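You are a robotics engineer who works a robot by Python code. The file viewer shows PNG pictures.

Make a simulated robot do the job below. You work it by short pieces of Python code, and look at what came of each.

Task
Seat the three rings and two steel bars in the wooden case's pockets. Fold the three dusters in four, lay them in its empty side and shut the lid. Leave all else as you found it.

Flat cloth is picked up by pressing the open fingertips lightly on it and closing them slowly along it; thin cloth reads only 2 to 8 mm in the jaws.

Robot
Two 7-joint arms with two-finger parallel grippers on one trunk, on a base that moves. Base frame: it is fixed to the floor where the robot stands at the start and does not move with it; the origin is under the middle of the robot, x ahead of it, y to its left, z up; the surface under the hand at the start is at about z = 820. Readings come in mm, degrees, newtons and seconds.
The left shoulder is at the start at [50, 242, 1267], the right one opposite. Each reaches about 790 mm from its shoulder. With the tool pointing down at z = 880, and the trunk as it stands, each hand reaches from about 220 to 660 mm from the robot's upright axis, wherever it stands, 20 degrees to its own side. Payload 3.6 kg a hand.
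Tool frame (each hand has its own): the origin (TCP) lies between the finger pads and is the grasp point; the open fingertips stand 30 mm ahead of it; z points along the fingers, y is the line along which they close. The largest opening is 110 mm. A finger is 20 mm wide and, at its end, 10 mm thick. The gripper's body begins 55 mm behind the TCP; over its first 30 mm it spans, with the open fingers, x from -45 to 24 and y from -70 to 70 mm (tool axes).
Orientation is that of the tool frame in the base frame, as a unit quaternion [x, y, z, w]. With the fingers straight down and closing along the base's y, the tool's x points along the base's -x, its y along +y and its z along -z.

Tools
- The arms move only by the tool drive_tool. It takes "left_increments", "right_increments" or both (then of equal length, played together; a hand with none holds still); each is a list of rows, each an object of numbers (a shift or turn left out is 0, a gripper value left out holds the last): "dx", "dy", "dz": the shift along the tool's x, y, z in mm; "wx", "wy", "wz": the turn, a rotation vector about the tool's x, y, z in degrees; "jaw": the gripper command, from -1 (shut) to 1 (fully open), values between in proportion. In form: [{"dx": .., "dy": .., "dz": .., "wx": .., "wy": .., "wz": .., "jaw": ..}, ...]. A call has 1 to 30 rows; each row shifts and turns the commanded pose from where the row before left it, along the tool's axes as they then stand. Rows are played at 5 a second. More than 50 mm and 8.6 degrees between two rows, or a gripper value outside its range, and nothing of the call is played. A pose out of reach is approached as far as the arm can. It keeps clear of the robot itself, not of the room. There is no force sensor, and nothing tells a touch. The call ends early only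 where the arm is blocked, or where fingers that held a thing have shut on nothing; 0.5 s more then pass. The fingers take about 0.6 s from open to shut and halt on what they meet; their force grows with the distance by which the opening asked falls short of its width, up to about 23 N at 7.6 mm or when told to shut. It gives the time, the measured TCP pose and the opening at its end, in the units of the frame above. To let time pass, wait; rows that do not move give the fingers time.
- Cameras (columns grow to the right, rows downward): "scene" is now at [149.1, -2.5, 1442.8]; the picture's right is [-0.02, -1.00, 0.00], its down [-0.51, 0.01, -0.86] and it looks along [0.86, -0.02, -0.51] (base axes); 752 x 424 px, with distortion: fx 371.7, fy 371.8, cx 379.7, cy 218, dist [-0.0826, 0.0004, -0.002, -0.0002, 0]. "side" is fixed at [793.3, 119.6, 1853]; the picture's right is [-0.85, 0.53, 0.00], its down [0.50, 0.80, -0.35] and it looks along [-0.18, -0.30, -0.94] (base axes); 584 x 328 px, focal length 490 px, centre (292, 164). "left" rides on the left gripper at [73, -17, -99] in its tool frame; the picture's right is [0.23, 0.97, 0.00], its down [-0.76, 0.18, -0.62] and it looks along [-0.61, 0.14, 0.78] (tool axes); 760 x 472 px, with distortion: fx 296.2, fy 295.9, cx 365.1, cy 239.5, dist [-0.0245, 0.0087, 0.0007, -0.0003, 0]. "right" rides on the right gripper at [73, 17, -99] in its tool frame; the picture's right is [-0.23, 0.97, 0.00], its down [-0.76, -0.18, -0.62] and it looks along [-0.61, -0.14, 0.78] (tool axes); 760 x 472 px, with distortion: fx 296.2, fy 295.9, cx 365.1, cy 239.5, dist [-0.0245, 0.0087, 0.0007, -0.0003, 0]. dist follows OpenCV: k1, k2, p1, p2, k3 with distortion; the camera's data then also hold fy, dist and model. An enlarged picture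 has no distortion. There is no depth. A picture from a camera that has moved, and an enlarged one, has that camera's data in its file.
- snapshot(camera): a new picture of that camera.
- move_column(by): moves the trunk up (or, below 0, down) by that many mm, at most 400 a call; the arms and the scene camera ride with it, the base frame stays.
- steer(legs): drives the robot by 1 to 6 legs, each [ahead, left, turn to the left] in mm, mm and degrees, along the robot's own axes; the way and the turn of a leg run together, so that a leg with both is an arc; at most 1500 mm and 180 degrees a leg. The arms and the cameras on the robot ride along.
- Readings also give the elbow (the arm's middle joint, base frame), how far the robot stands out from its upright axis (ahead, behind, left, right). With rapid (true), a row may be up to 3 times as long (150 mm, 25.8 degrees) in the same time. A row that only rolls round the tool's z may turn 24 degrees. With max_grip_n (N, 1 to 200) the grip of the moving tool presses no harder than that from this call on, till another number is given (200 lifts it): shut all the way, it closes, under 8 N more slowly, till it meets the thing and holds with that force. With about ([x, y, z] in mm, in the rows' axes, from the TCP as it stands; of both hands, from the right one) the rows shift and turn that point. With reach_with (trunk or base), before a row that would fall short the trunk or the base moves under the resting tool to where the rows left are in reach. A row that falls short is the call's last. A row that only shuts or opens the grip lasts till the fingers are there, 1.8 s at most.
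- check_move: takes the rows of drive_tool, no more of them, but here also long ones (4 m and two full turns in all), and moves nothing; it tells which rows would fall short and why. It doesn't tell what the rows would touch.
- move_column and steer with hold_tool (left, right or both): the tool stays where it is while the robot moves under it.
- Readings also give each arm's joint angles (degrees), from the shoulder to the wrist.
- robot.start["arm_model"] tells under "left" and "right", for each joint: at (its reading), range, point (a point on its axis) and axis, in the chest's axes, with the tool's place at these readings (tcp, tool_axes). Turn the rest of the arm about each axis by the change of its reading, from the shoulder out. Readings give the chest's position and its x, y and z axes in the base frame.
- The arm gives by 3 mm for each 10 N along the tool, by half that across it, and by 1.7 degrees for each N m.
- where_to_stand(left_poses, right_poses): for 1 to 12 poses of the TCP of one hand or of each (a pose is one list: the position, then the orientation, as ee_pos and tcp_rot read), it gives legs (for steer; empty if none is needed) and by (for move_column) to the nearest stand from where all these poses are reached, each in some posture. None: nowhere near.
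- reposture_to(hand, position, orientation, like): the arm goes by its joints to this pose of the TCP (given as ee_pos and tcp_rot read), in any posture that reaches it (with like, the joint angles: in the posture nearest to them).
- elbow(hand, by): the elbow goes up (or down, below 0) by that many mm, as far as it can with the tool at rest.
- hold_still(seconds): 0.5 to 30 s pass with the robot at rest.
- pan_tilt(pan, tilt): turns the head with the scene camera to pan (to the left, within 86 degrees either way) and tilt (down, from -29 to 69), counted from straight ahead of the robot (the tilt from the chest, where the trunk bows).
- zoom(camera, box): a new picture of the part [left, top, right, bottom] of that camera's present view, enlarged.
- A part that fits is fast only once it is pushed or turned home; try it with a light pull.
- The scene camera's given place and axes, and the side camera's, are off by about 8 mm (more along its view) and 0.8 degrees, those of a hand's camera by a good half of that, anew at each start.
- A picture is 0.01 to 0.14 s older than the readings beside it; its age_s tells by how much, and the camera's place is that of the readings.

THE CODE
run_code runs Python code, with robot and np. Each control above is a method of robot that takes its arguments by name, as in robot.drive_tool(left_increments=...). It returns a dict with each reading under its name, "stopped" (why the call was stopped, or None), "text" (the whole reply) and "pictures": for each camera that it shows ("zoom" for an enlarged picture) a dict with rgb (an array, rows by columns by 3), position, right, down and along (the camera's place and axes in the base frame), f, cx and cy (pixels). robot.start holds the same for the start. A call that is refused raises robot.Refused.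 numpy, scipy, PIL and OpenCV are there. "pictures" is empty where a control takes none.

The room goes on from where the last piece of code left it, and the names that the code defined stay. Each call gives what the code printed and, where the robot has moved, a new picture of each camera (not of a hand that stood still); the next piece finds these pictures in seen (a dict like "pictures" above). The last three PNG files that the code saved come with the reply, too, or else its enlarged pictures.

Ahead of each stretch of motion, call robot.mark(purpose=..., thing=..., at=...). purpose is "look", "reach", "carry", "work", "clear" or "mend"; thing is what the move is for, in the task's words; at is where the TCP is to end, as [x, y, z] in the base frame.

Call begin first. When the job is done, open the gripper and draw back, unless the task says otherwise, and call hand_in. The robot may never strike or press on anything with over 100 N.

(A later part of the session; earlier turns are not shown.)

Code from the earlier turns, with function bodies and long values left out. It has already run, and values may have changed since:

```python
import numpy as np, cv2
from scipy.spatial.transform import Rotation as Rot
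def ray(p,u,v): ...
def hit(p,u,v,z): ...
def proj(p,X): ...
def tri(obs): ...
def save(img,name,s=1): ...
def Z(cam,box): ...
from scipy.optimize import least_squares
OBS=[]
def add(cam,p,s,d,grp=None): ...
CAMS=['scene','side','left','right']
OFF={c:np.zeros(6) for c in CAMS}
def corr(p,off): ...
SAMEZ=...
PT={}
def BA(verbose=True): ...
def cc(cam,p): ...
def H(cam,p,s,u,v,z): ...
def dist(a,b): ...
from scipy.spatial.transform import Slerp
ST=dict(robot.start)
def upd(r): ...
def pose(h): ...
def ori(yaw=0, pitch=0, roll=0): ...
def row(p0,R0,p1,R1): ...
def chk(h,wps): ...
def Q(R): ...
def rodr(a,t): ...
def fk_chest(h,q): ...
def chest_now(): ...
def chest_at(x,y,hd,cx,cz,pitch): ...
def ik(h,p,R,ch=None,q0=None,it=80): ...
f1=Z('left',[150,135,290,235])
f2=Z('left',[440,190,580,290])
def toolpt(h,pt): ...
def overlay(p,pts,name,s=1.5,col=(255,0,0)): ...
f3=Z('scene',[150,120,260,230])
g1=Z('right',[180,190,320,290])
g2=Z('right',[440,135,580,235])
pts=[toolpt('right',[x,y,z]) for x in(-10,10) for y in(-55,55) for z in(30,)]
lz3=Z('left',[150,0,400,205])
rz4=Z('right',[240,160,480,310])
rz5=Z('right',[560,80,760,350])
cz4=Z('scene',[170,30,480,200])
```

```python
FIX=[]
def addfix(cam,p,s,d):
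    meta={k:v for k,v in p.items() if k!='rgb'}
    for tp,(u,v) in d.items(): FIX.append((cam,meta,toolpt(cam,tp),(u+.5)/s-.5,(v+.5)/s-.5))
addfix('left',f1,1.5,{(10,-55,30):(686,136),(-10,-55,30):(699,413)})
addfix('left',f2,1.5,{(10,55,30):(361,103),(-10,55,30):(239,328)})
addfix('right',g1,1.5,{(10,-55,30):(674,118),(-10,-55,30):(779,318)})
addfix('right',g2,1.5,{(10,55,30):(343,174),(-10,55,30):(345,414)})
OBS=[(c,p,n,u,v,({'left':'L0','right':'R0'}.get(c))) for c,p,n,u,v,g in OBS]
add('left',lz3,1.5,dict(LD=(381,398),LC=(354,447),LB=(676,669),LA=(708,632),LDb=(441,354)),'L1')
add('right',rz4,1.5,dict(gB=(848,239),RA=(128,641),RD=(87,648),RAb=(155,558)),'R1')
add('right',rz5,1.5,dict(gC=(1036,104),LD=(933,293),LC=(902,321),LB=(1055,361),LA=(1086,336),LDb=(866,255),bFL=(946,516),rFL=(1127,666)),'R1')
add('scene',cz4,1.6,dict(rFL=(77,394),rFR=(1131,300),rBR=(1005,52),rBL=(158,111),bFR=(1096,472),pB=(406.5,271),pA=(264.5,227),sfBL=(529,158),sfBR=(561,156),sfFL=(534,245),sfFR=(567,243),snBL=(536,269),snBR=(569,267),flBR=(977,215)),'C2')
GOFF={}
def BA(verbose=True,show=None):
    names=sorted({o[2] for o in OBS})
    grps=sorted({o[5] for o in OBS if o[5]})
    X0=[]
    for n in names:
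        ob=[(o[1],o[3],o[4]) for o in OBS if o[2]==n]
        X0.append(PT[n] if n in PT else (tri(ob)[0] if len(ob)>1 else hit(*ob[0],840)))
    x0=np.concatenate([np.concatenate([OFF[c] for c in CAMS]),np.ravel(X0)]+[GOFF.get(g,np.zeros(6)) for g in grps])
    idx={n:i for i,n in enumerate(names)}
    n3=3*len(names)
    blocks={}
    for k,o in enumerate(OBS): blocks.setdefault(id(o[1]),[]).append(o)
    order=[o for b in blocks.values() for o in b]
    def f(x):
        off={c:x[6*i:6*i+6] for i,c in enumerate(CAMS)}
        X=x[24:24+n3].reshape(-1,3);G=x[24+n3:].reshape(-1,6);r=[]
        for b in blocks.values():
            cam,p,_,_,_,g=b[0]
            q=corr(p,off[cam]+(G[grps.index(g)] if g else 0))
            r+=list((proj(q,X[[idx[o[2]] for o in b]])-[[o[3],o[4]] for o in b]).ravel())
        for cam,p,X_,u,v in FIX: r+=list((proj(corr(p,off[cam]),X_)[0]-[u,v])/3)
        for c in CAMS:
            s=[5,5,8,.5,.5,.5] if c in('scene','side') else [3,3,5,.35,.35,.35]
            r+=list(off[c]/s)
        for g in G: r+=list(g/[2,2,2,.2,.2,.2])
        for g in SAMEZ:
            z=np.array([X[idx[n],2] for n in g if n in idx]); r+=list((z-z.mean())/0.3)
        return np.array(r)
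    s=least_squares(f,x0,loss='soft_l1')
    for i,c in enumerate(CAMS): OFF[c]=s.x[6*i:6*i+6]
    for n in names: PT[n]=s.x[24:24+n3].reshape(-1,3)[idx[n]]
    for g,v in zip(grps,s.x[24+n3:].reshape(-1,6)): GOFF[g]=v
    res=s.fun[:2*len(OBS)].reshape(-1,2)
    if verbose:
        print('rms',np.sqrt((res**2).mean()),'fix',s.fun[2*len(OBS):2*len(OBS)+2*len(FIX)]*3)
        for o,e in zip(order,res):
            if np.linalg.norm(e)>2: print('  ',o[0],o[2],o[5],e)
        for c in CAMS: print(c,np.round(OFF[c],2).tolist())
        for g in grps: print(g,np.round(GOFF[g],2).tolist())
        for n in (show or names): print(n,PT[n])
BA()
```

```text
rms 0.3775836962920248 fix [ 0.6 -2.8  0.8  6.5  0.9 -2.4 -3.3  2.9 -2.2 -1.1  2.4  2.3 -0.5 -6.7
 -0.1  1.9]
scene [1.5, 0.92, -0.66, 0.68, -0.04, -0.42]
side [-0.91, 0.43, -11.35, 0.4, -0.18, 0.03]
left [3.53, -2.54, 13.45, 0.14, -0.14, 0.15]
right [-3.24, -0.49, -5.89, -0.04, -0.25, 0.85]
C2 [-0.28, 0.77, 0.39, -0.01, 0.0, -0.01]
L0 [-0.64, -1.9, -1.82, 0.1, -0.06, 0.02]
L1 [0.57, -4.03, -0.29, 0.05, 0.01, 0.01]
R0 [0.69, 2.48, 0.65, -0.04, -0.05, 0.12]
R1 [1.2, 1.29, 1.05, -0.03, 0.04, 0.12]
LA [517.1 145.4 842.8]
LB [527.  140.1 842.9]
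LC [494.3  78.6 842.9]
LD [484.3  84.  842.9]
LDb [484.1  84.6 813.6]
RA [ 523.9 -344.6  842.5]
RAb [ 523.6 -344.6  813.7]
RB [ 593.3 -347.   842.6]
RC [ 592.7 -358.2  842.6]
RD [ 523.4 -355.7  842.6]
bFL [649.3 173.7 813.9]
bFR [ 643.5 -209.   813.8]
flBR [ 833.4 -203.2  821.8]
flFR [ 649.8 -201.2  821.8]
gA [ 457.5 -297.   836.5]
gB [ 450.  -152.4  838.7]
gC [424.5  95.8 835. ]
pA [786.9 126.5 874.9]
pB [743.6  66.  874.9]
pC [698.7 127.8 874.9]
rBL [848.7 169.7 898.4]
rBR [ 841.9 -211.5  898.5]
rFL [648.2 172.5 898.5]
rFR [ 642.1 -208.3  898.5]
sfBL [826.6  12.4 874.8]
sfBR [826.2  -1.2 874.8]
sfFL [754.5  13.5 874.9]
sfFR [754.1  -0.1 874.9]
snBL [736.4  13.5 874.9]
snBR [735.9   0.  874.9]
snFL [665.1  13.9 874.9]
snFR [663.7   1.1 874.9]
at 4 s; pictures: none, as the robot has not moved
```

```python
seq=[('L pick',[506,112,860],ori(62,10)),('far',[790,6,908],ori(0,10)),('L pick',[506,112,860],ori(62,15)),('far',[790,6,908],ori(0,15)),('C pick',[424,96,857],ori(0,0)),('C put',[699,128,906],ori(-40,0)),('B pick',[450,-152,858],ori(-30,10)),('B put',[743,66,906],ori(0,10)),('A pick',[457,-297,857],ori(-10,15)),('A put',[787,126,906],ori(50,15)),('A put-',[787,126,906],ori(-50,15)),('A put90',[787,126,906],ori(-90,0))]
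seqr=[('R pick',[558,-351,860],ori(-2,15)),('near',[700,7,908],ori(0,15))]
for st in [(65,-4,-8,99,1068,15.9),(65,-4,-12,99,1068,15.9)]:
    ch=chest_at(*st);q=None;print(st)
    for n,p,R in seq:
        q,e,er,el=ik('left',p,R,ch,q);print('  ',n,q,round(e,1),round(er,1),el)
    q=None
    for n,p,R in seqr:
        q,e,er,el=ik('right',p,R,ch,q);print('  ',n,q,round(e,1),round(er,1),el)
```

```text
(65, -4, -8, 99, 1068, 15.9)
   L pick [ 151.7   19.2 -145.   129.9  120.1  -56.6  168.5] 0.0 0.0 [ 451.3  273.3 1261.6]
   far [ 118.1    3.9 -117.1   40.6  137.9  -90.    67.8] 0.0 0.0 [ 520.2  171.3 1116.3]
   L pick [ 152.4   14.4 -145.   129.1  121.7  -58.2  170. ] 3.0 1.3 [ 449.4  248.2 1269. ]
   far [ 120.6    7.1 -118.8   50.4  131.1  -82.2   71.5] 0.0 0.0 [ 520.1  189.7 1128.7]
   C pick [ 145.3   28.6 -134.1  142.   113.4  -59.2  121.2] 6.8 0.7 [ 463.2  316.3 1227.8]
   C put [ 129.6   31.3 -122.7   81.3  139.8  -89.    35.1] 0.0 0.0 [ 494.3  322.3 1160.7]
   B pick [ 138.   -11.2 -118.5  105.4  121.3  -58.8  100. ] 0.0 0.0 [ 463.    97.8 1211.5]
   B put [ 130.7   18.3 -129.3   72.4  136.6  -75.6   72.3] 0.0 0.0 [ 506.1  255.3 1173.3]
   A pick [ 107.2  -21.   -92.8   68.8  105.6 -104.1  132.3] 80.9 11.8 [ 473.9   42.3 1067.9]
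   A put [ 110.4   21.4  -94.    56.4  116.  -111.2  128.8] 0.0 0.0 [ 524.6  263.1 1084.9]
   A put- [ 100.6   31.   -73.6   62.3  114.8 -102.9   20. ] 0.0 0.0 [ 512.8  315.3 1045.2]
   A put90 [ 103.7   18.5  -74.3   42.5  119.6 -122.2  -17. ] 0.0 0.0 [ 527.1  248.1 1059.3]
   R pick [ 106.5   60.2  -94.5  114.9 -130.    91.4 -156.7] 0.0 0.0 [ 290.7 -538.6 1062.7]
   near [ 110.1  -12.3  -91.4   49.1 -127.6   98.6 -156. ] 0.0 0.0 [ 456.  -206.9 1084.4]
(65, -4, -12, 99, 1068, 15.9)
   L pick [ 151.4   27.9 -145.   132.7  119.4  -62.3  170. ] 4.3 2.1 [ 468.5  291.5 1248.6]
   far [ 120.6   13.2 -117.7   52.   134.8  -87.7   72.4] 0.0 0.0 [ 536.2  190.2 1128.7]
   L pick [ 152.1   23.  -145.   131.5  121.8  -63.5  170. ] 9.3 4.3 [ 467.9  266.2 1258.7]
   far [ 122.7   15.5 -119.5   59.6  128.1  -81.1   75.7] 0.0 0.0 [ 534.5  203.7 1138.2]
   C pick [ 149.8   29.7 -140.5  142.   115.2  -55.5  118.3] 21.8 2.1 [ 471.8  298.5 1240.9]
   C put [ 134.6   36.9 -129.2   86.7  139.9  -85.6   34.8] 0.0 0.0 [ 499.9  323.6 1173.1]
   B pick [ 141.6   -8.8 -122.3  109.7  120.9  -54.   101.5] 0.0 0.0 [ 465.9   84.2 1228.4]
   B put [ 135.2   23.4 -135.4   78.7  136.7  -71.6   72.6] 0.0 0.0 [ 513.2  255.6 1188.9]
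   A pick [  95.5  -21.   -86.3   70.9  104.8 -120.5  138.2] 39.6 5.7 [ 472.    14.5 1014. ]
   A put [ 102.7   29.4  -78.1   64.3  110.7 -123.4  136.7] 0.0 0.0 [ 536.4  274.1 1052.9]
   A put- [  91.7   36.3  -57.7   69.   110.3 -113.3   26.2] 0.0 0.0 [ 520.6  314.8 1013. ]
   A put90 [  97.1   26.   -60.5   52.7  116.3 -132.6   -7.6] 0.0 0.0 [ 538.   259.2 1032.6]
   R pick [ 106.2   53.   -94.   110.9 -129.6   91.3 -157.5] 0.0 0.0 [ 288.  -535.4 1062. ]
   near [ 109.5  -21.   -90.    38.2 -127.8   97.7 -161.8] 1.9 0.3 [ 432.8 -187.1 1080.5]
at 4 s; pictures: none, as the robot has not moved
```

```python
for st in [(65,-4,22,99,1068,15.9)]:
    ch=chest_at(*st);print(st)
    for q0 in ([110,20,-90,80,-125,100,-150],[110,20,-90,80,0,-100,0]):
      for n,p,R in [('Aput50',[787,126,906],ori(50,15)),('Aput90',[787,126,906],ori(90,0)),('Aput-50',[787,126,906],ori(-50,10)),('near',[700,7,908],ori(0,10)),('far',[790,7,908],ori(0,10)),('Rpick',[558,-351,860],ori(-2,10)),('Apick',[457,-297,857],ori(0,15)),('Apick',[457,-297,857],ori(50,15)),('Apick',[457,-297,857],ori(-50,10))]:
        q,e,er,el=ik('right',p,R,ch,q0);print('  ',n,q,round(e,1),round(er,1),el)
      print()
```

```text
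(65, -4, 22, 99, 1068, 15.9)
   Aput50 [ 123.    34.2 -110.2   65.6 -112.5   77.7 -170. ] 155.0 30.4 [ 566.8 -226.6 1133.9]
   Aput90 [ 148.2   57.5 -110.6   86.  -110.1   59.5 -170. ] 359.2 84.0 [ 494.9 -358.8 1183.7]
   Aput-50 [ 109.3   -6.4  -94.8   11.1 -131.1  112.4 -127.6] 0.5 0.1 [ 524.7  -10.  1078.6]
   near [ 112.4   42.1  -93.3   95.6 -128.8  106.8 -138.5] 0.0 0.0 [ 566.3 -264.4 1089.6]
   far [ 111.7   33.5  -94.2   68.4 -125.7  103.  -155.1] 0.0 0.0 [ 575.  -218.  1088.6]
   Rpick [  73.5  117.1  -72.2  129.6 -114.4   76.1 -160.7] 0.0 0.0 [ 286.1 -488.7 1133.2]
   Apick [  43.6  136.1  -65.1  142.  -100.    38.1 -146.5] 57.3 4.3 [ 273.6 -434.2 1251.4]
   Apick [  15.5  145.   -64.2  142.  -162.   -11.4 -108.1] 24.1 2.9 [ 352.9 -364.6 1303.3]
   Apick [  42.5  127.   -53.6  142.  -108.6   64.7  -93.3] 45.8 5.0 [ 307.4 -450.9 1221.6]

   Aput50 [  82.8   -6.7   -2.3   53.5   55.7 -135.4   31.7] 0.0 0.0 [525.3 -38.2 968.1]
   Aput90 [ 102.    -4.7  -30.2   16.7   73.5 -124.   -11.7] 3.4 0.9 [ 537.6  -30.3 1067.4]
   Aput-50 [ 103.5  -10.6  -13.6   11.1   44.4 -120.3  124.8] 0.5 0.1 [ 524.7  -10.  1078.6]
   near [  66.2  -21.    20.2   95.    30.2 -162.    67.3] 37.5 6.9 [452.8   2.5 895.7]
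   far [  80.3  -14.8   25.9   68.4   25.8 -150.5   63.2] 0.0 0.0 [504.9 -14.5 954.8]
   Rpick [  78.3   -3.4   75.1  129.5    6.9 -160.3  -19. ] 0.0 0.0 [528.7 -87.7 924.6]
   Apick [  90.6   -7.4   87.5  142.   -17.4 -144.1  -56.8] 40.8 9.4 [540.6 -60.1 981.5]
   Apick [  93.5   -2.    90.4  142.   -17.2 -153.7 -104.7] 17.4 4.2 [554.8 -86.6 995.8]
   Apick [  77.2  -15.6   74.6  142.   -18.5 -145.5    7.8] 34.7 8.1 [497.2 -28.6 921.8]
at 4 s; pictures: none, as the robot has not moved
```

```python
robot.mark(purpose='reach',thing='left steel bar',at=[550,172,942])
r=upd(robot.steer(legs=[[62,0,0]]));print(r['text'])
```

```text
clock: 5.6
left_ee_pos: [549.9, 171.3, 941.2]
left_tcp_rot: [-0.002, 1.0, 0.003, 0.0]
left_gripper_width: 109.9
left_joint angles: [125.6, 41.8, -101.2, 112.6, 137.2, -105.0, 102.2]
left_elbow: [417.9, 429.1, 1143.0]
right_ee_pos: [427.1, -183.3, 973.1]
right_tcp_rot: [-0.003, 1.0, -0.002, -0.004]
right_gripper_width: 109.9
right_joint angles: [120.5, 51.1, -81.8, 137.3, -109.3, 119.0, -132.7]
right_elbow: [389.0, -467.1, 1122.1]
trunk travel left (down, up): [-182.0, 582.0]
robot x, y, heading: [63.3, 2.3, -0.1]
stands out: [540.0, 300.0, 500.0, 530.0]
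chest position: [161.7, 0.1, 1068.1]
chest axes: [[0.9615, 0.0, -0.2747], [0.0, 1.0, 0.0], [0.2747, 0.0, 0.9615]]
head pan, tilt: [-10.1, 52.0]
at 6 s; pictures: scene, right, left, side
```

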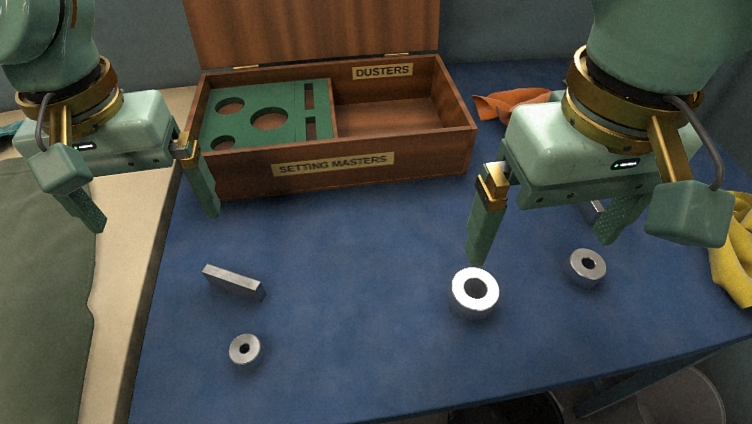

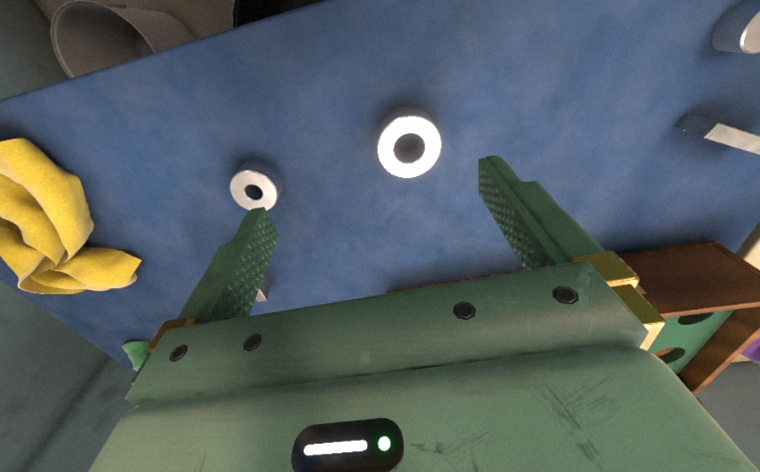

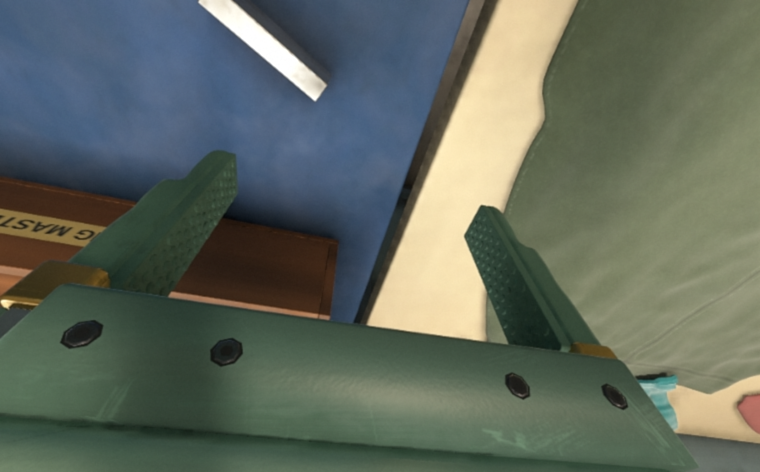

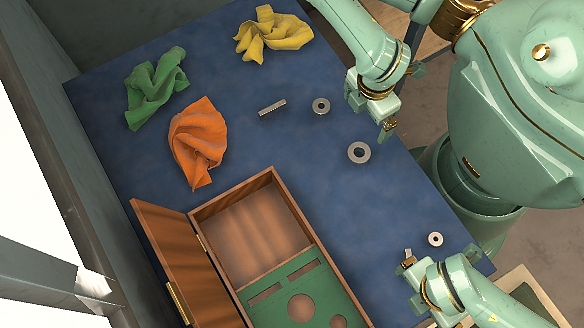

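```python
zz=Z('side',[380,110,584,300])
bx,by=63.3,2.3
pts=[[bx+r*np.cos(a),by+r*np.sin(a),z] for r,z in((270,150),) for a in np.radians(np.arange(0,360,10))]
overlay(cc('side',zz),pts,'a.png',2)
zs=Z('right',[200,0,420,60]);save(zs['rgb'],'b.png')
```

```text
at 6 s; pictures: a.png, b.png
```

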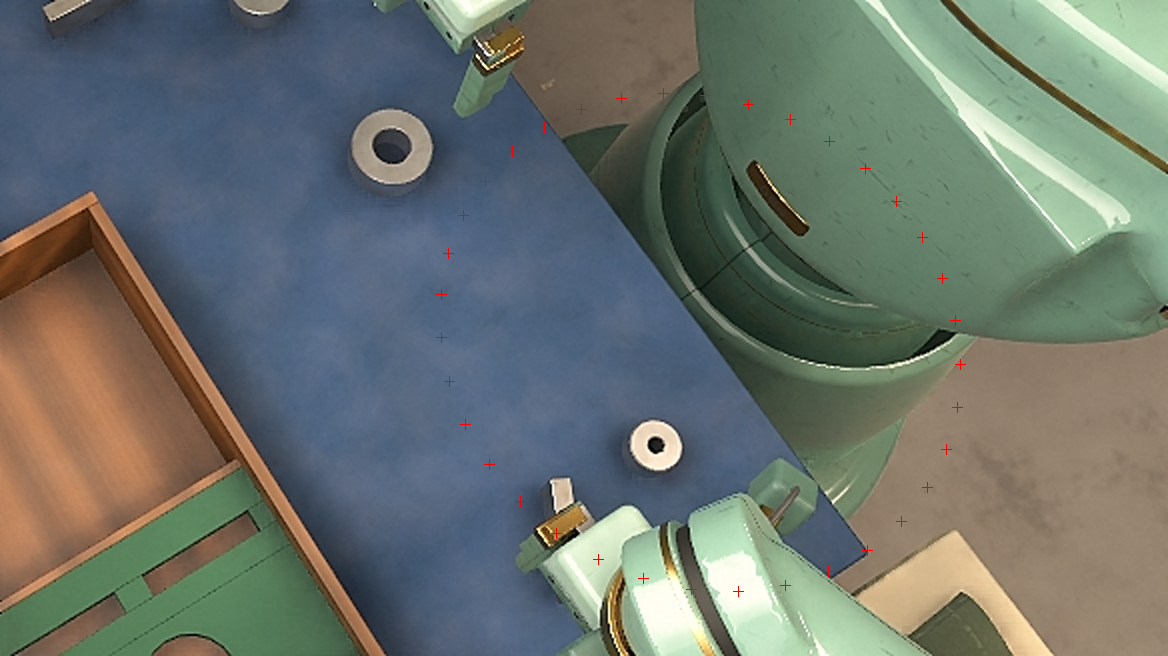

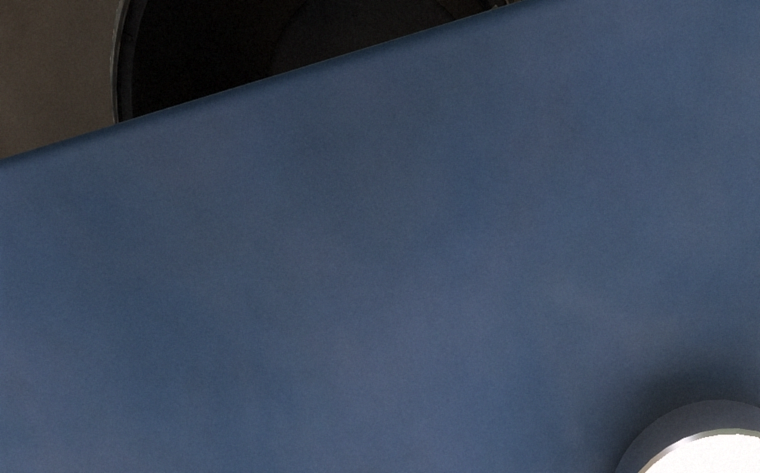

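```python
from scipy.ndimage import gaussian_filter1d
JAW={'left':110.,'right':110.}
def dense(h,wps,v,w,rnd,start=None):
    p0,R0=start or pose(h)
    Ps=[p0];Rs=[R0];Js=[JAW[h]];sp=[]
    for wp in wps:
        Ps.append(np.array(wp[0],float));Rs.append(wp[1] if len(wp)>1 and wp[1] is not None else Rs[-1])
        Js.append(wp[2] if len(wp)>2 and wp[2] is not None else Js[-1]);sp.append(wp[3] if len(wp)>3 else v)
    T=[0]
    for i in range(len(Ps)-1):
        d=np.linalg.norm(Ps[i+1]-Ps[i]);a=np.degrees((Rs[i].inv()*Rs[i+1]).magnitude())
        T.append(T[-1]+max(d/sp[i],a/w,abs(Js[i+1]-Js[i])/35,0.05))
    T=np.array(T);n=max(int(T[-1]*20),20);t=np.linspace(0,T[-1],n+1)
    P=np.stack([np.interp(t,T,np.array(Ps)[:,k]) for k in range(3)],1)
    Qs=Slerp(T,Rot.concatenate(Rs))(t).as_quat()
    for i in range(1,len(Qs)):
        if Qs[i]@Qs[i-1]<0:Qs[i]=-Qs[i]
    J=np.interp(t,T,Js)
    sg=rnd*n/T[-1]
    if sg>0:
        pad=int(2.2*sg)+1
        def sm(A):
            A=np.concatenate([np.repeat(A[:1],pad,0),A,np.repeat(A[-1:],pad,0)])
            return gaussian_filter1d(A,sg,axis=0,mode='nearest',truncate=2.2)
        P,Qs,J=sm(P),sm(Qs),sm(J)
        tot=T[-1]*(len(P)-1)/n
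    else: tot=T[-1]
    return P,Qs,J,tot
def mkrows(h,D,N):
    P,Qs,J,tot=D
    s=np.linspace(0,len(P)-1,N+1);i=np.arange(len(P))
    Pp=np.stack([np.interp(s,i,P[:,k]) for k in range(3)],1)
    Rr=Rot.from_quat(np.stack([np.interp(s,i,Qs[:,k]) for k in range(4)],1));Jj=np.interp(s,i,J)
    rows=[]
    for k in range(N):
        r=row(Pp[k],Rr[k],Pp[k+1],Rr[k+1]);r['jaw']=float(np.clip(Jj[k+1]/55-1,-1,1));rows.append(r)
    return rows
def plan(left=None,right=None,v=40,w=7.5,rnd=0.5):
    D={h:dense(h,wp,v,w,rnd) for h,wp in(('left',left),('right',right)) if wp}
    N=int(np.ceil(max(d[3] for d in D.values())))
    return {h:mkrows(h,d,N) for h,d in D.items()},N
def rep(r,hs=('left','right')):
    s='t=%.1f stopped=%s'%(r['clock'],r['stopped'])
    for h in hs:
        p,R=pose(h);M=R.as_matrix()
        s+='\n %s %s zaxis %s yaxis %s w=%.1f q=%s el=%s'%(h,p,np.round(M[:,2],3).tolist(),np.round(M[:,1],3).tolist(),ST[h+'_gripper_width'],np.round(ST[h+'_joint angles']).astype(int).tolist(),np.round(ST[h+'_elbow']).astype(int).tolist())
    print(s)
def check(left=None,right=None,**kw):
    rows,N=plan(left,right,**kw)
    if N>30:
        D={h:dense(h,wp,kw.get('v',40),kw.get('w',7.5),kw.get('rnd',.5)) for h,wp in(('left',left),('right',right)) if wp}
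        rows={h:mkrows(h,d,30) for h,d in D.items()}
    t=robot.check_move(**{h+'_increments':r for h,r in rows.items()})['text'];print(N,'rows:',t);return t
def go(left=None,right=None,v=40,w=7.5,rnd=0.5,quiet=False,**kw):
    rows,N=plan(left,right,v,w,rnd)
    nch=int(np.ceil(N/30));cs=int(np.ceil(N/nch))
    for a in range(0,N,cs):
        r=upd(robot.drive_tool(**{h+'_increments':x[a:a+cs] for h,x in rows.items()},**kw))
        for h,x in rows.items(): JAW[h]=(x[:a+cs][-1]['jaw']+1)*55
        if r['stopped']: print('STOPPED',r['text']);break
    if not quiet: rep(r,list(rows))
    return r
def grip(left=None,right=None,n=1,**kw):
    a={}
    for h,wd in(('left',left),('right',right)):
        if wd is not None:
            a[h+'_increments']=[dict(jaw=float(j/55-1)) for j in np.linspace(JAW[h] if JAW[h]>0 else min(ST[h+'_gripper_width'],wd),wd,n+1)[1:]];JAW[h]=wd
    r=upd(robot.drive_tool(**a,**kw));print('grip',r['stopped'],ST['left_gripper_width'],ST['right_gripper_width']);return r
def tipTCP(tip,R): return np.array(tip,float)-R.apply([0,0,30])
Lc=np.mean([PT[k] for k in('LA','LB','LC','LD')],0);dL=(PT['LA']+PT['LB']-PT['LC']-PT['LD']);yawL=np.degrees(np.arctan2(dL[1],dL[0]));print(Lc,yawL)
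RL=ori(yawL,8)
check(left=[(tipTCP(Lc+[0,0,25],RL),RL,40),(tipTCP(Lc+[0,0,-12],RL),),(tipTCP(Lc+[0,0,90],RL),),(tipTCP([700,7,940],ori(0,8)),ori(0,8)),(tipTCP([700,7,878],ori(0,8)),)])
```

```text
[505.7 112.  842.9] 61.91261969698958
24 rows: every row is in reach
at 6 s; pictures: scene, side
```

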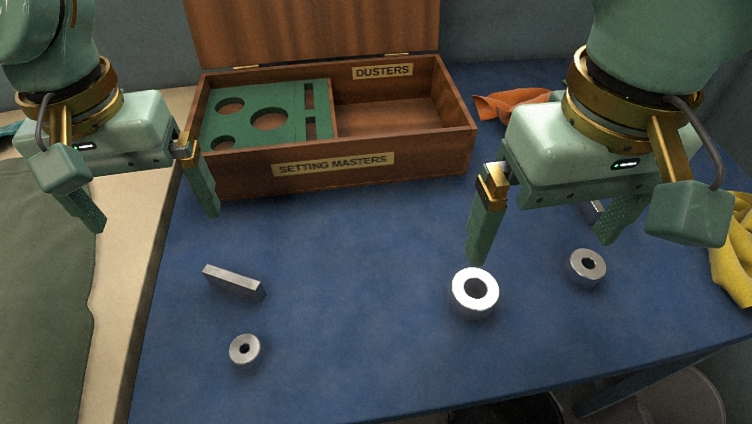

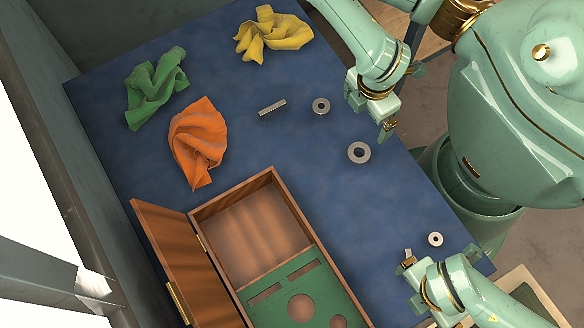

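```python
robot.mark(purpose='reach',thing='left steel bar',at=tipTCP(Lc+[0,0,-12],RL).tolist())
go(left=[(tipTCP(Lc+[0,0,22],RL),RL,40)])
lz=Z('left',[250,110,480,290]);save(lz['rgb'],'a.png',1.5)
```

```text
t=8.1 stopped=None
 left [502.8 108.7 895.2] zaxis [0.066, 0.123, -0.99] yaxis [-0.882, 0.471, 0.0] w=40.7 q=[137, 23, -120, 121, 128, -83, 172] el=[439, 343, 1206]
at 8 s; pictures: scene, left, side, a.png
```

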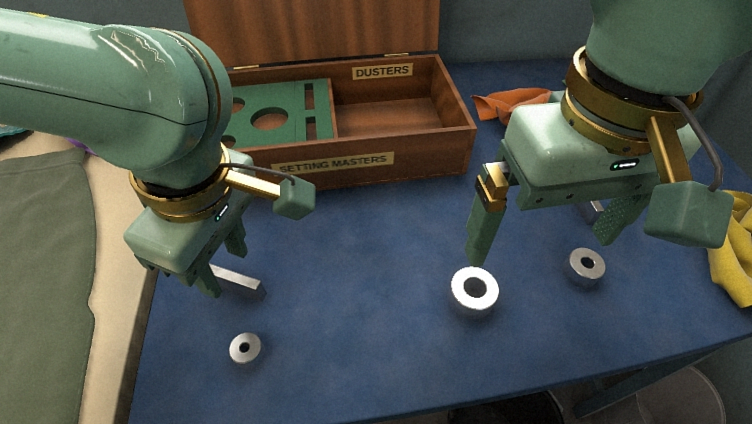

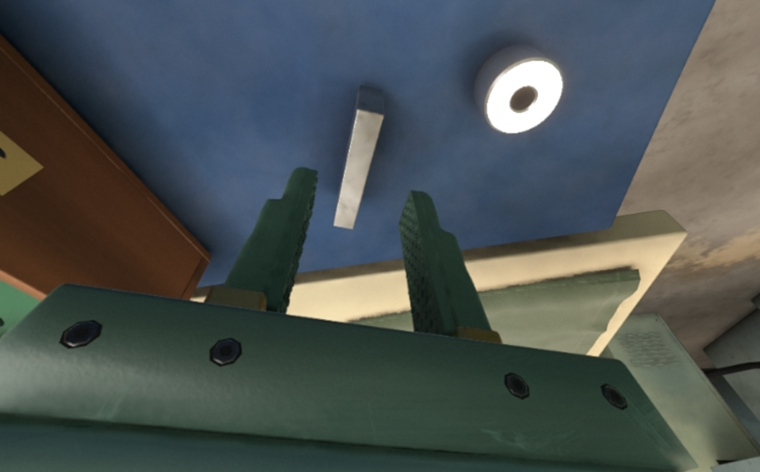

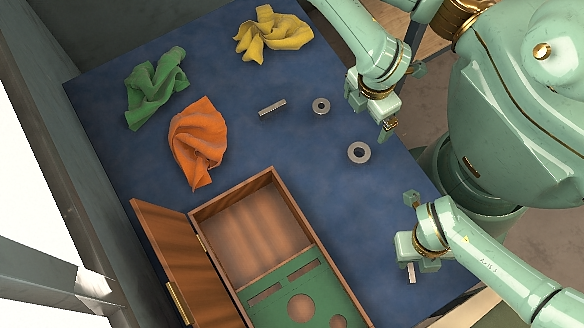

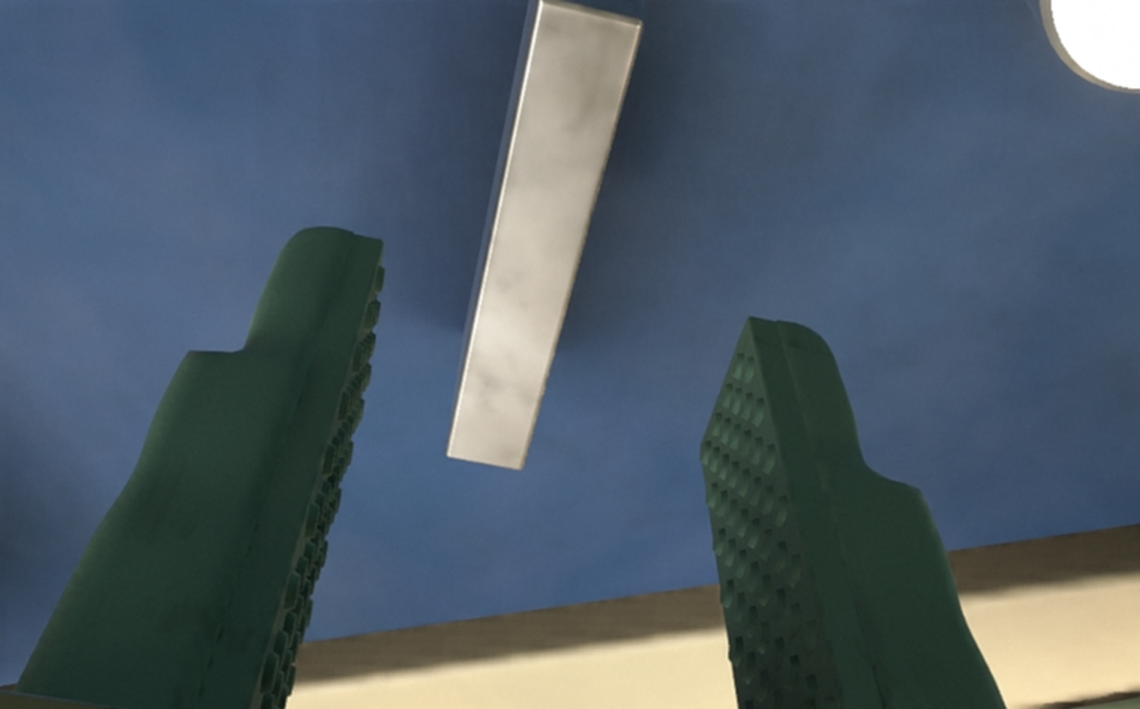

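```python
lzb=Z('left',[290,35,600,235]);save(lzb['rgb'],'a.png',1.5)
lzc=Z('left',[0,100,260,320]);save(lzc['rgb'],'b.png',1.5)
```

```text
at 8 s; pictures: a.png, b.png
```

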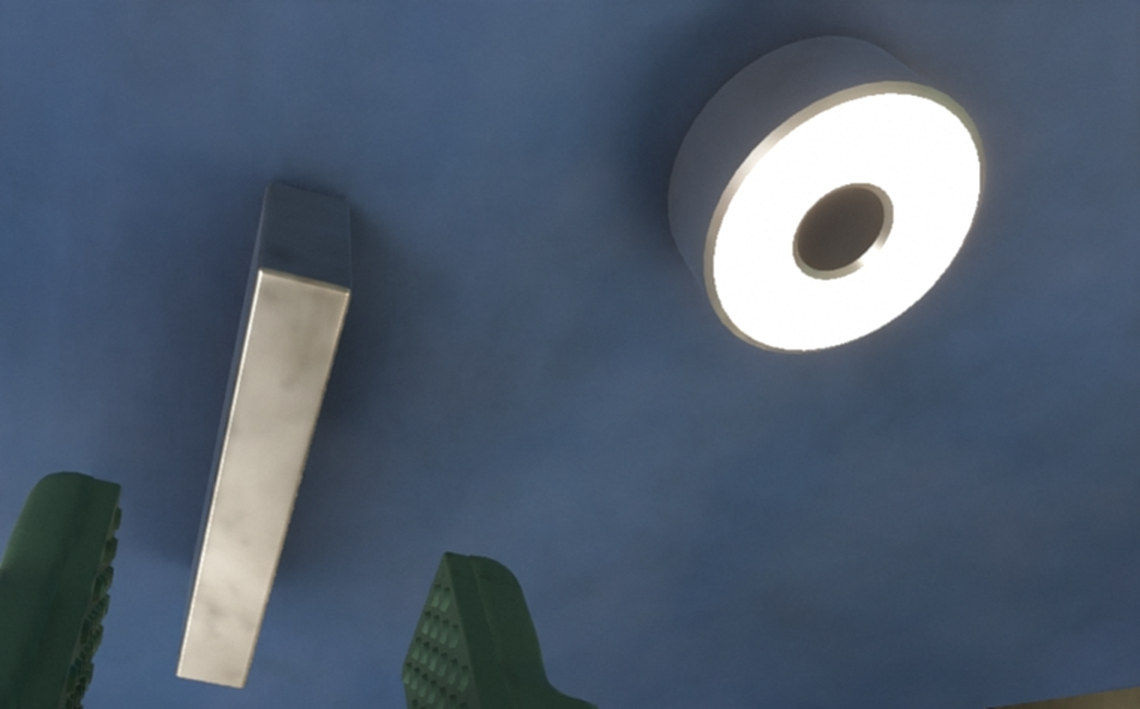

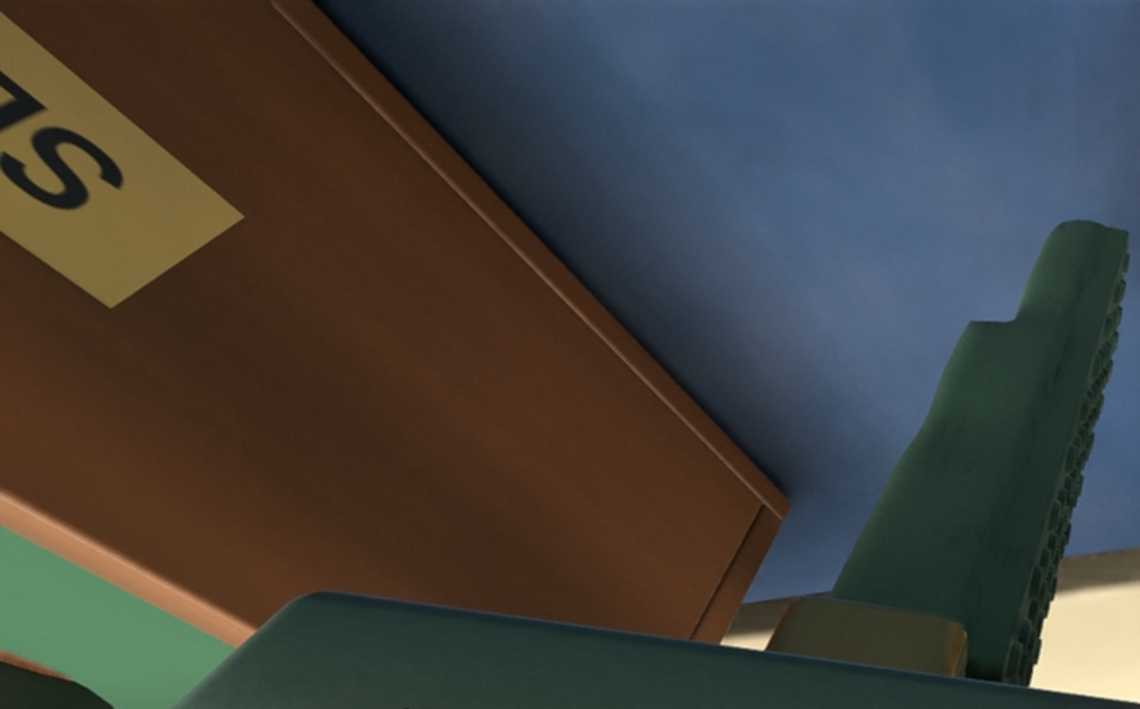

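```python
addfix('left',lz,1.5,{(10,-20.35,30):(383,239),(10,20.35,30):(750,316),(-10,20.35,30):(700,452)})
FIX0=list(FIX)
# tool axes of each fix (to shift by a, b)
RT=[Rot.from_quat([-0.002,1,0.003,0.001])]*4+[Rot.from_quat([-0.003,1,-0.002,-0.003])]*4+[pose('left')[1]]*3
SG=[(1,-1),(-1,-1),(1,1),(-1,1)]*2+[(1,-1),(1,1),(-1,1)]
def setfix(a,b):
    global FIX
    FIX=[(c,p,X+R.apply([s[0]*(a-10),s[1]*b,0]),u,v) for (c,p,X,u,v),R,s in zip(FIX0,RT,SG)]
def ff(x):
    setfix(x[12],x[13]);r=[]
    for c,p,X,u,v in FIX: r+=list((proj(corr(p,x[:6] if c=='left' else x[6:12]),X)[0]-[u,v])/1.5)
    return np.concatenate([r,x[:6]/[4,4,8,.4,.4,.4],x[6:12]/[4,4,8,.4,.4,.4]])
s=least_squares(ff,np.r_[OFF['left'],OFF['right'],10,0]);print(np.round(s.x,2).tolist(),s.fun[:22]*1.5)
setfix(*s.x[12:])
add('left',lzb,1.5,dict(LD=(351,290),LC=(259,268),LB=(176,676),LA=(244,688),LDb=(348,196),gC=(843,231)),'L2')
add('left',lzc,1.5,dict(bFL=(791,502)),'L2')
BA(show=['LA','LB','LC','LD','LDb','gC','pA','pB','pC','rFL','bFL'])
```

```text
[1.07, -2.25, 10.01, -0.01, 0.69, 0.23, -3.63, 0.55, -10.26, 0.13, -0.12, 0.64, 9.86, 1.57] [ 2.1 -2.5  0.2  0.6  2.2 -0.4  0.3 -2.  -0.5  0.5  0.3 -1.1  0.2 -0.5
 -0.1  1.1 -4.2  3.1 -2.4  3.5 -2.1  0.9]
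rms 0.4840816653225296 fix [ 1.2 -1.2  0.9  0.7  1.7 -0.7  0.6 -1.4 -1.2  1.7  0.2 -0.4  0.1 -1.9
  0.1 -0.2 -6.2  3.2 -4.2  3.3 -3.1  0.8]
   left LDb L2 [0.4 4.5]
scene [1.91, -1.47, -3.91, 0.71, -0.06, -0.48]
side [-0.02, -0.64, -14.11, 0.46, -0.19, -0.02]
left [3.33, -1.88, 9.88, 0.12, -0.1, 0.14]
right [-3.3, -0.04, -10.16, -0.07, -0.23, 0.77]
C2 [-0.28, 0.62, 0.11, -0.0, -0.0, 0.0]
L0 [-0.89, -0.75, -2.37, 0.06, -0.06, -0.03]
L1 [0.35, -2.26, -1.09, 0.05, -0.01, -0.01]
L2 [2.52, -1.16, 2.13, -0.01, -0.01, 0.17]
R0 [0.73, 4.29, 1.2, -0.07, -0.05, 0.14]
R1 [1.14, 3.48, 1.43, -0.06, 0.05, 0.14]
LA [516.1 144.9 848.3]
LB [526.1 139.5 848.3]
LC [493.5  78.2 848.3]
LD [483.5  83.6 848.3]
LDb [483.4  83.9 818.7]
gC [424.   95.4 840. ]
pA [785.5 126.3 880.2]
pB [742.3  65.9 880.2]
pC [697.4 127.5 880.2]
rFL [646.9 172.  903.8]
bFL [648.2 173.3 819. ]
at 8 s; pictures: none, as the robot has not moved
```

```python
def Bm(p): return np.stack([p['right'],p['down'],p['along']],1)
def local(X,cam,p,g):
    a=corr(p,OFF[cam]+GOFF[g]);b=corr(p,OFF[cam])
    return b['position']+(Bm(b)@Bm(a).T@(np.atleast_2d(X)-a['position']).T).T
Ll=local([PT[k] for k in('LA','LB','LC','LD')],'left',lzb,'L2');Lc2=Ll.mean(0);d=Ll[0]+Ll[1]-Ll[2]-Ll[3];yw=np.degrees(np.arctan2(d[1],d[0]))
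print(Lc2,yw,local(PT['gC'],'left',lzb,'L2'))
RL=ori(min(yw,62),8)
go(left=[(tipTCP(Lc2+[0,0,6],RL),RL,30),(tipTCP(Lc2+[0,0,-12],RL),RL,26)],v=18)
grip(left=0)
lz=Z('left',[250,90,490,290]);save(lz['rgb'],'a.png',1.5)
```

```text
[507.  110.2 850.7] 62.0848437949401 [[426.3  93.8 842.3]]
t=9.3 stopped=None
 left [504.5 106.6 868.5] zaxis [0.066, 0.123, -0.99] yaxis [-0.882, 0.471, 0.0] w=26.6 q=[136, 21, -123, 120, 124, -78, 172] el=[447, 333, 1197]
grip None 11.5 109.9
at 10 s; pictures: scene, left, side, a.png
```

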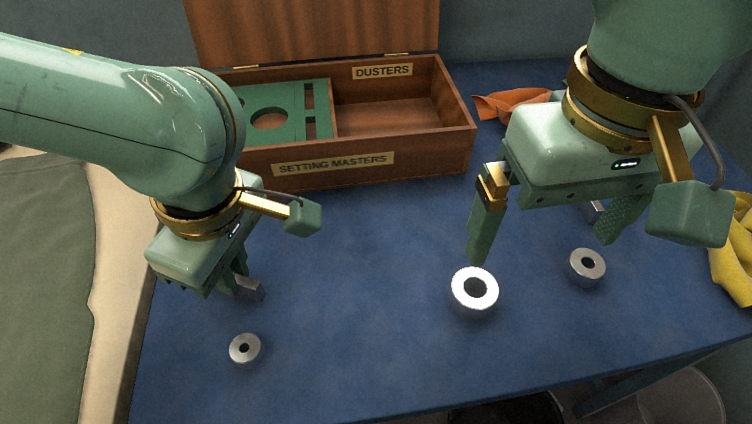

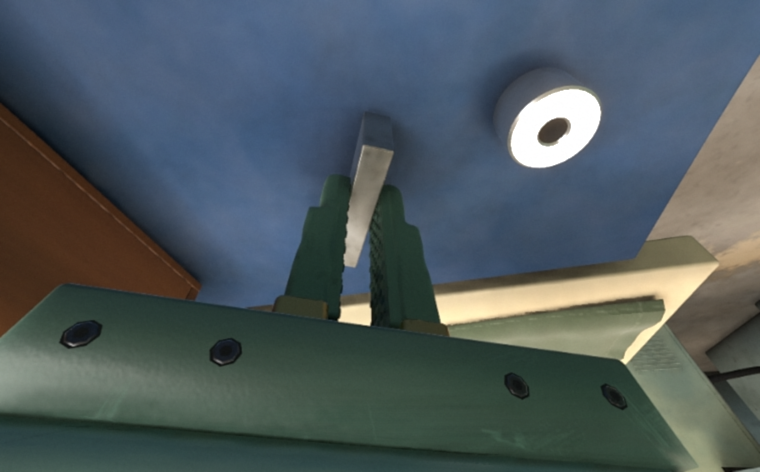

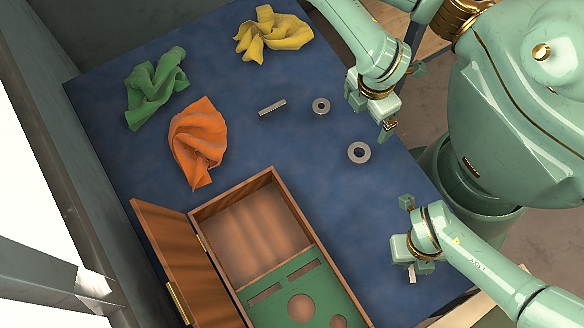

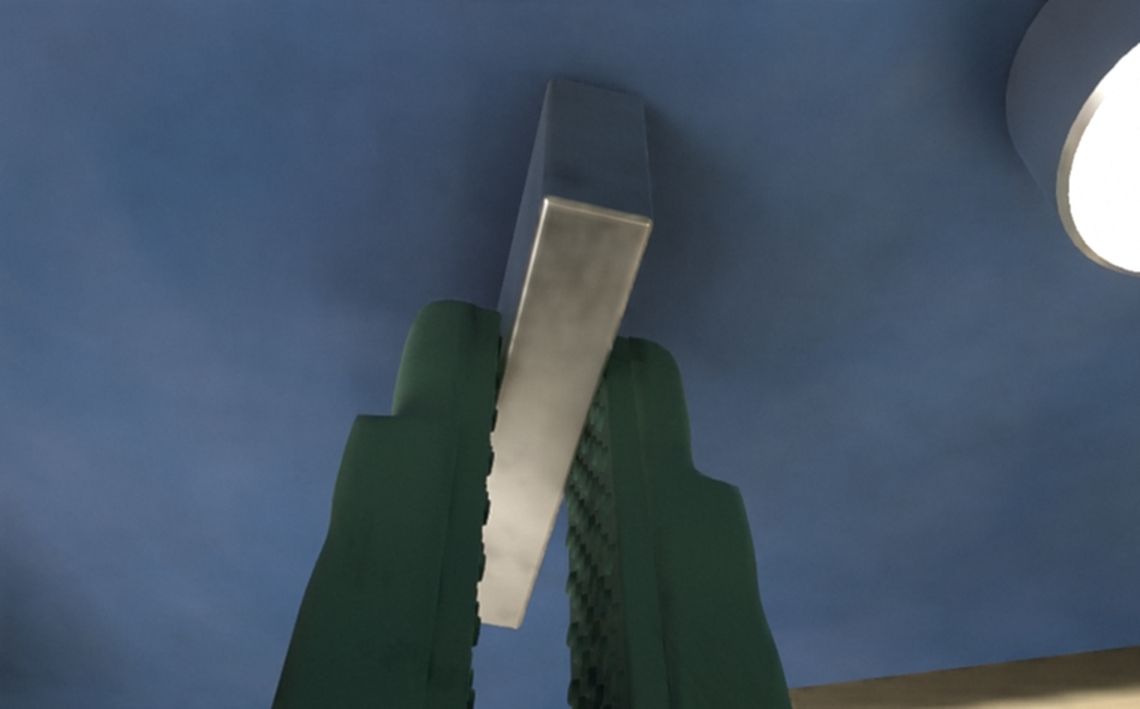

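```python
for k in ('snBL','snBR','snFL','snFR','sfBL','sfBR','sfFL','sfFR'): print(k,PT[k])
sn=np.mean([PT[k] for k in('snBL','snBR','snFL','snFR')],0);sf=np.mean([PT[k] for k in('sfBL','sfBR','sfFL','sfFR')],0)
cy=np.degrees(np.arctan2(*(sf-sn)[1::-1]));print(sn,sf,cy)
Rp=ori(-0.7,8)
robot.mark(purpose='carry',thing='left steel bar',at=tipTCP(sn+[0,0,5],Rp).tolist())
go(left=[(tipTCP(Lc2+[0,0,25],RL),RL),(tipTCP([570,80,948],ori(40,8)),ori(40,8)),(tipTCP(sn+[-8,3,68],Rp),Rp),(tipTCP(sn+[0,0,32],Rp),Rp,None,20)])
lz=Z('left',[200,60,560,330]);save(lz['rgb'],'a.png',1.5)
```

```text
snBL [735.2  13.5 880.2]
snBR [734.7   0.  880.2]
snFL [664.1  13.9 880.2]
snFR [662.7   1.1 880.2]
sfBL [825.2  12.5 880.2]
sfBR [824.8  -1.1 880.2]
sfFL [753.2  13.5 880.2]
sfFR [752.9  -0.1 880.2]
[699.2   7.1 880.2] [789.    6.2 880.2] -0.5948809269612327
t=13.6 stopped=None
 left [695.2   7.7 943.2] zaxis [0.14, -0.002, -0.99] yaxis [0.004, 1.0, -0.002] w=11.5 q=[119, 4, -100, 61, 131, -102, 88] el=[485, 233, 1130]
at 14 s; pictures: scene, left, side, a.png
```

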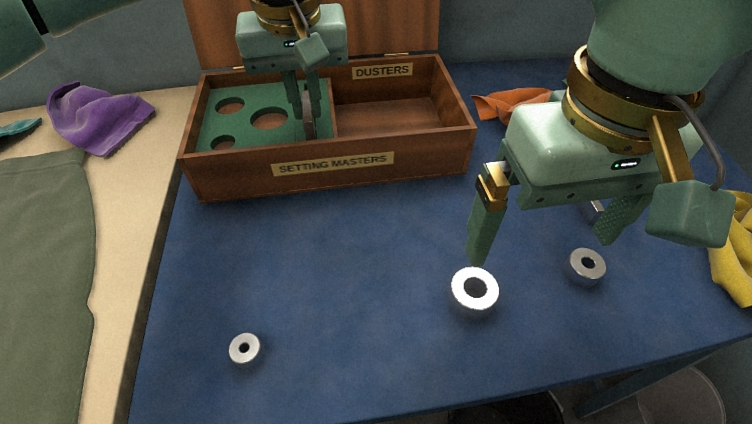

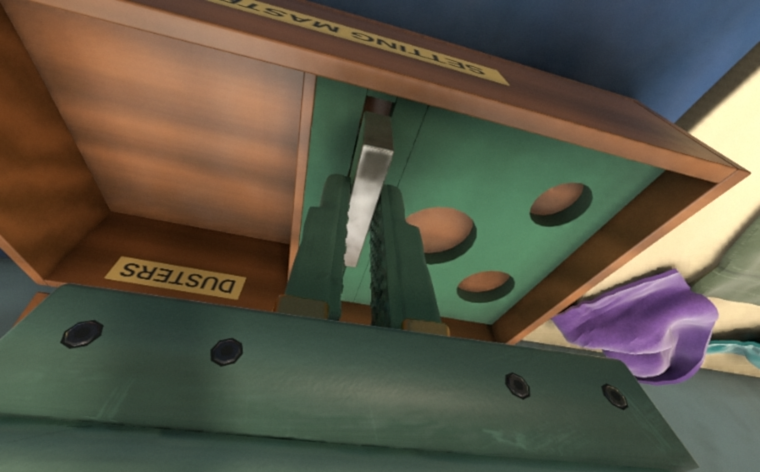

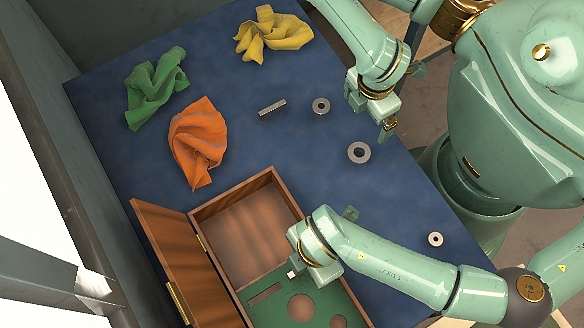

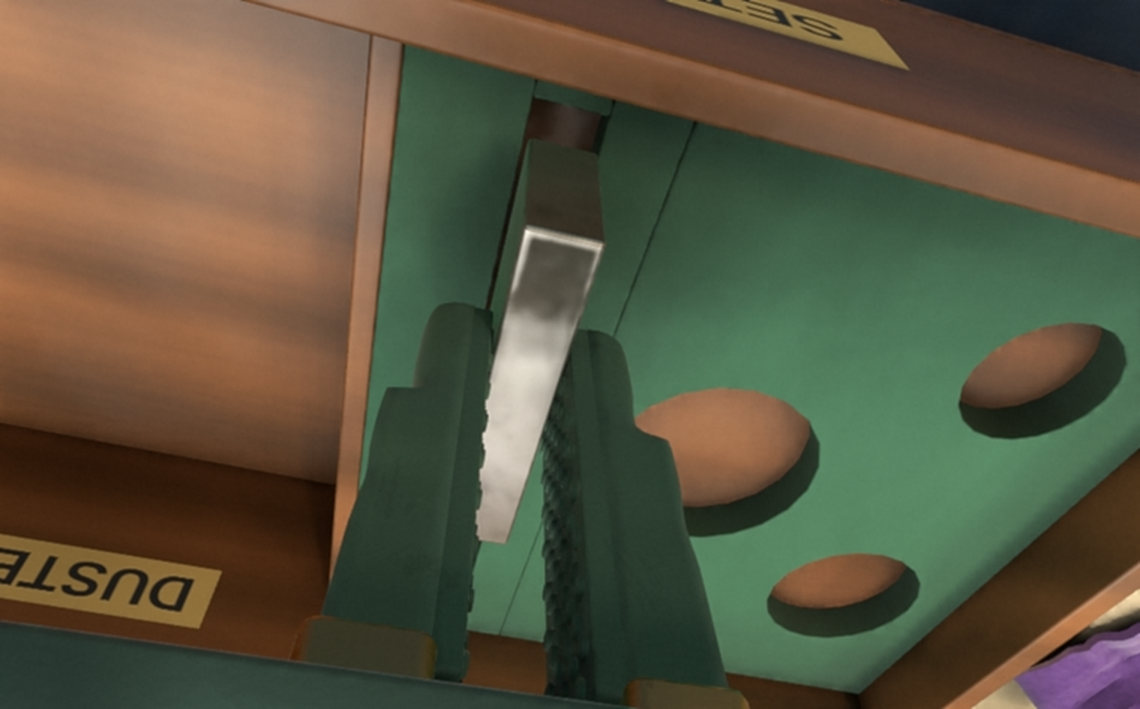

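```python
from scipy.ndimage import map_coordinates
def circ(c,r,n=72,a0=0,a1=360):
    a=np.radians(np.linspace(a0,a1,n,endpoint=False));return np.array(c)+r*np.stack([np.cos(a),np.sin(a),0*a],1),np.stack([-np.sin(a),np.cos(a),0*a],1)
def seg(a,b,n=20):
    a=np.array(a,float);b=np.array(b,float);t=np.linspace(.05,.95,n)[:,None];return a+(b-a)*t,np.repeat([(b-a)/np.linalg.norm(b-a)],n,0)
def findedges(p,X,T,Rg=8,thr=5,blur=1.0):
    im=cv2.GaussianBlur(p['rgb'].astype(np.float32),(0,0),blur)
    U=proj(p,X);D=proj(p,X+T*.1)-U;D/=np.linalg.norm(D,axis=1)[:,None];N=np.stack([D[:,1],-D[:,0]],1)
    s=np.arange(-Rg,Rg+.01,.25);S=U[:,None]+s[None,:,None]*N[:,None]
    V=np.stack([map_coordinates(im[...,k],[S[...,1],S[...,0]],order=1,mode='nearest') for k in range(3)],-1)
    G=np.linalg.norm(V[:,4:]-V[:,:-4],axis=-1);ss=s[2:-2]
    k=(G*np.exp(-.5*(ss/(Rg*.9))**2)).argmax(1);g=G[np.arange(len(k)),k]
    off=np.array([ (lambda a,b:(G[i,a:b]**2*ss[a:b]).sum()/max((G[i,a:b]**2).sum(),1e-9))(max(k[i]-4,0),k[i]+5) for i in range(len(k))])
    E=U+off[:,None]*N;Hh,W=im.shape[:2]
    ok=(g>thr)&(k>0)&(k<len(ss)-1)&(E[:,0]>3)&(E[:,0]<W-3)&(E[:,1]>3)&(E[:,1]<Hh-3)
    return E,N,ok
def edgefit(views,x0,sig,Rs=(12,6,3),thr=5,scale=0.7):
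    # views: list of (picfun(x), curvefun(x), maskfun or None)
    x=np.array(x0,float);x0=x.copy();sig=np.array(sig,float)
    for Rg in Rs:
        M=[]
        for pf,cf,mk in views:
            X,T=cf(x);p=pf(x);E,N,ok=findedges(p,X,T,Rg,thr)
            if mk is not None: ok&=mk(E,X)
            M.append((E,N,ok))
        def f(x):
            r=[(((proj(pf(x),cf(x)[0])-E)*N).sum(1))[ok] for (pf,cf,mk),(E,N,ok) in zip(views,M)]
            return np.concatenate(r+[(x-x0)/sig])
        s=least_squares(f,x,loss='cauchy',f_scale=scale*(2 if Rg>8 else 1));x=s.x
    r=s.fun[:-len(x)];print('edges',len(r),'inl',int((abs(r)<1).sum()),'med',round(float(np.median(abs(r))),2))
    return x,M
def cat(*cs): return np.concatenate([c[0] for c in cs]),np.concatenate([c[1] for c in cs])
def draw(p,X,name,s=1.5,M=None):
    im=cv2.resize(p['rgb'],None,fx=s,fy=s,interpolation=cv2.INTER_CUBIC)
    for u,v in proj(p,X):
        if abs(u)<5000 and abs(v)<5000: cv2.circle(im,(int(round((u+.5)*s-.5)),int(round((v+.5)*s-.5))),1,(255,0,0),-1)
    save(im,name)
hz=lz
hz2=Z('left',[320,80,440,170]);save(hz2['rgb'],'b.png',1.5)
zi=880.2
def model(x=None):
    return cat(circ(PT['pA'],22.9),circ(PT['pB'],27.7),circ(PT['pC'],17.4),seg(PT['snFL'],PT['snBL']),seg(PT['snFR'],PT['snBR']),seg(PT['snFL'],PT['snFR'],8))
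draw(cc('left',hz),model()[0],'a.png')
hz3=Z('left',[600,110,760,240]);save(hz3['rgb'],'c.png',1.5)
```

```text
at 14 s; pictures: b.png, a.png, c.png
```

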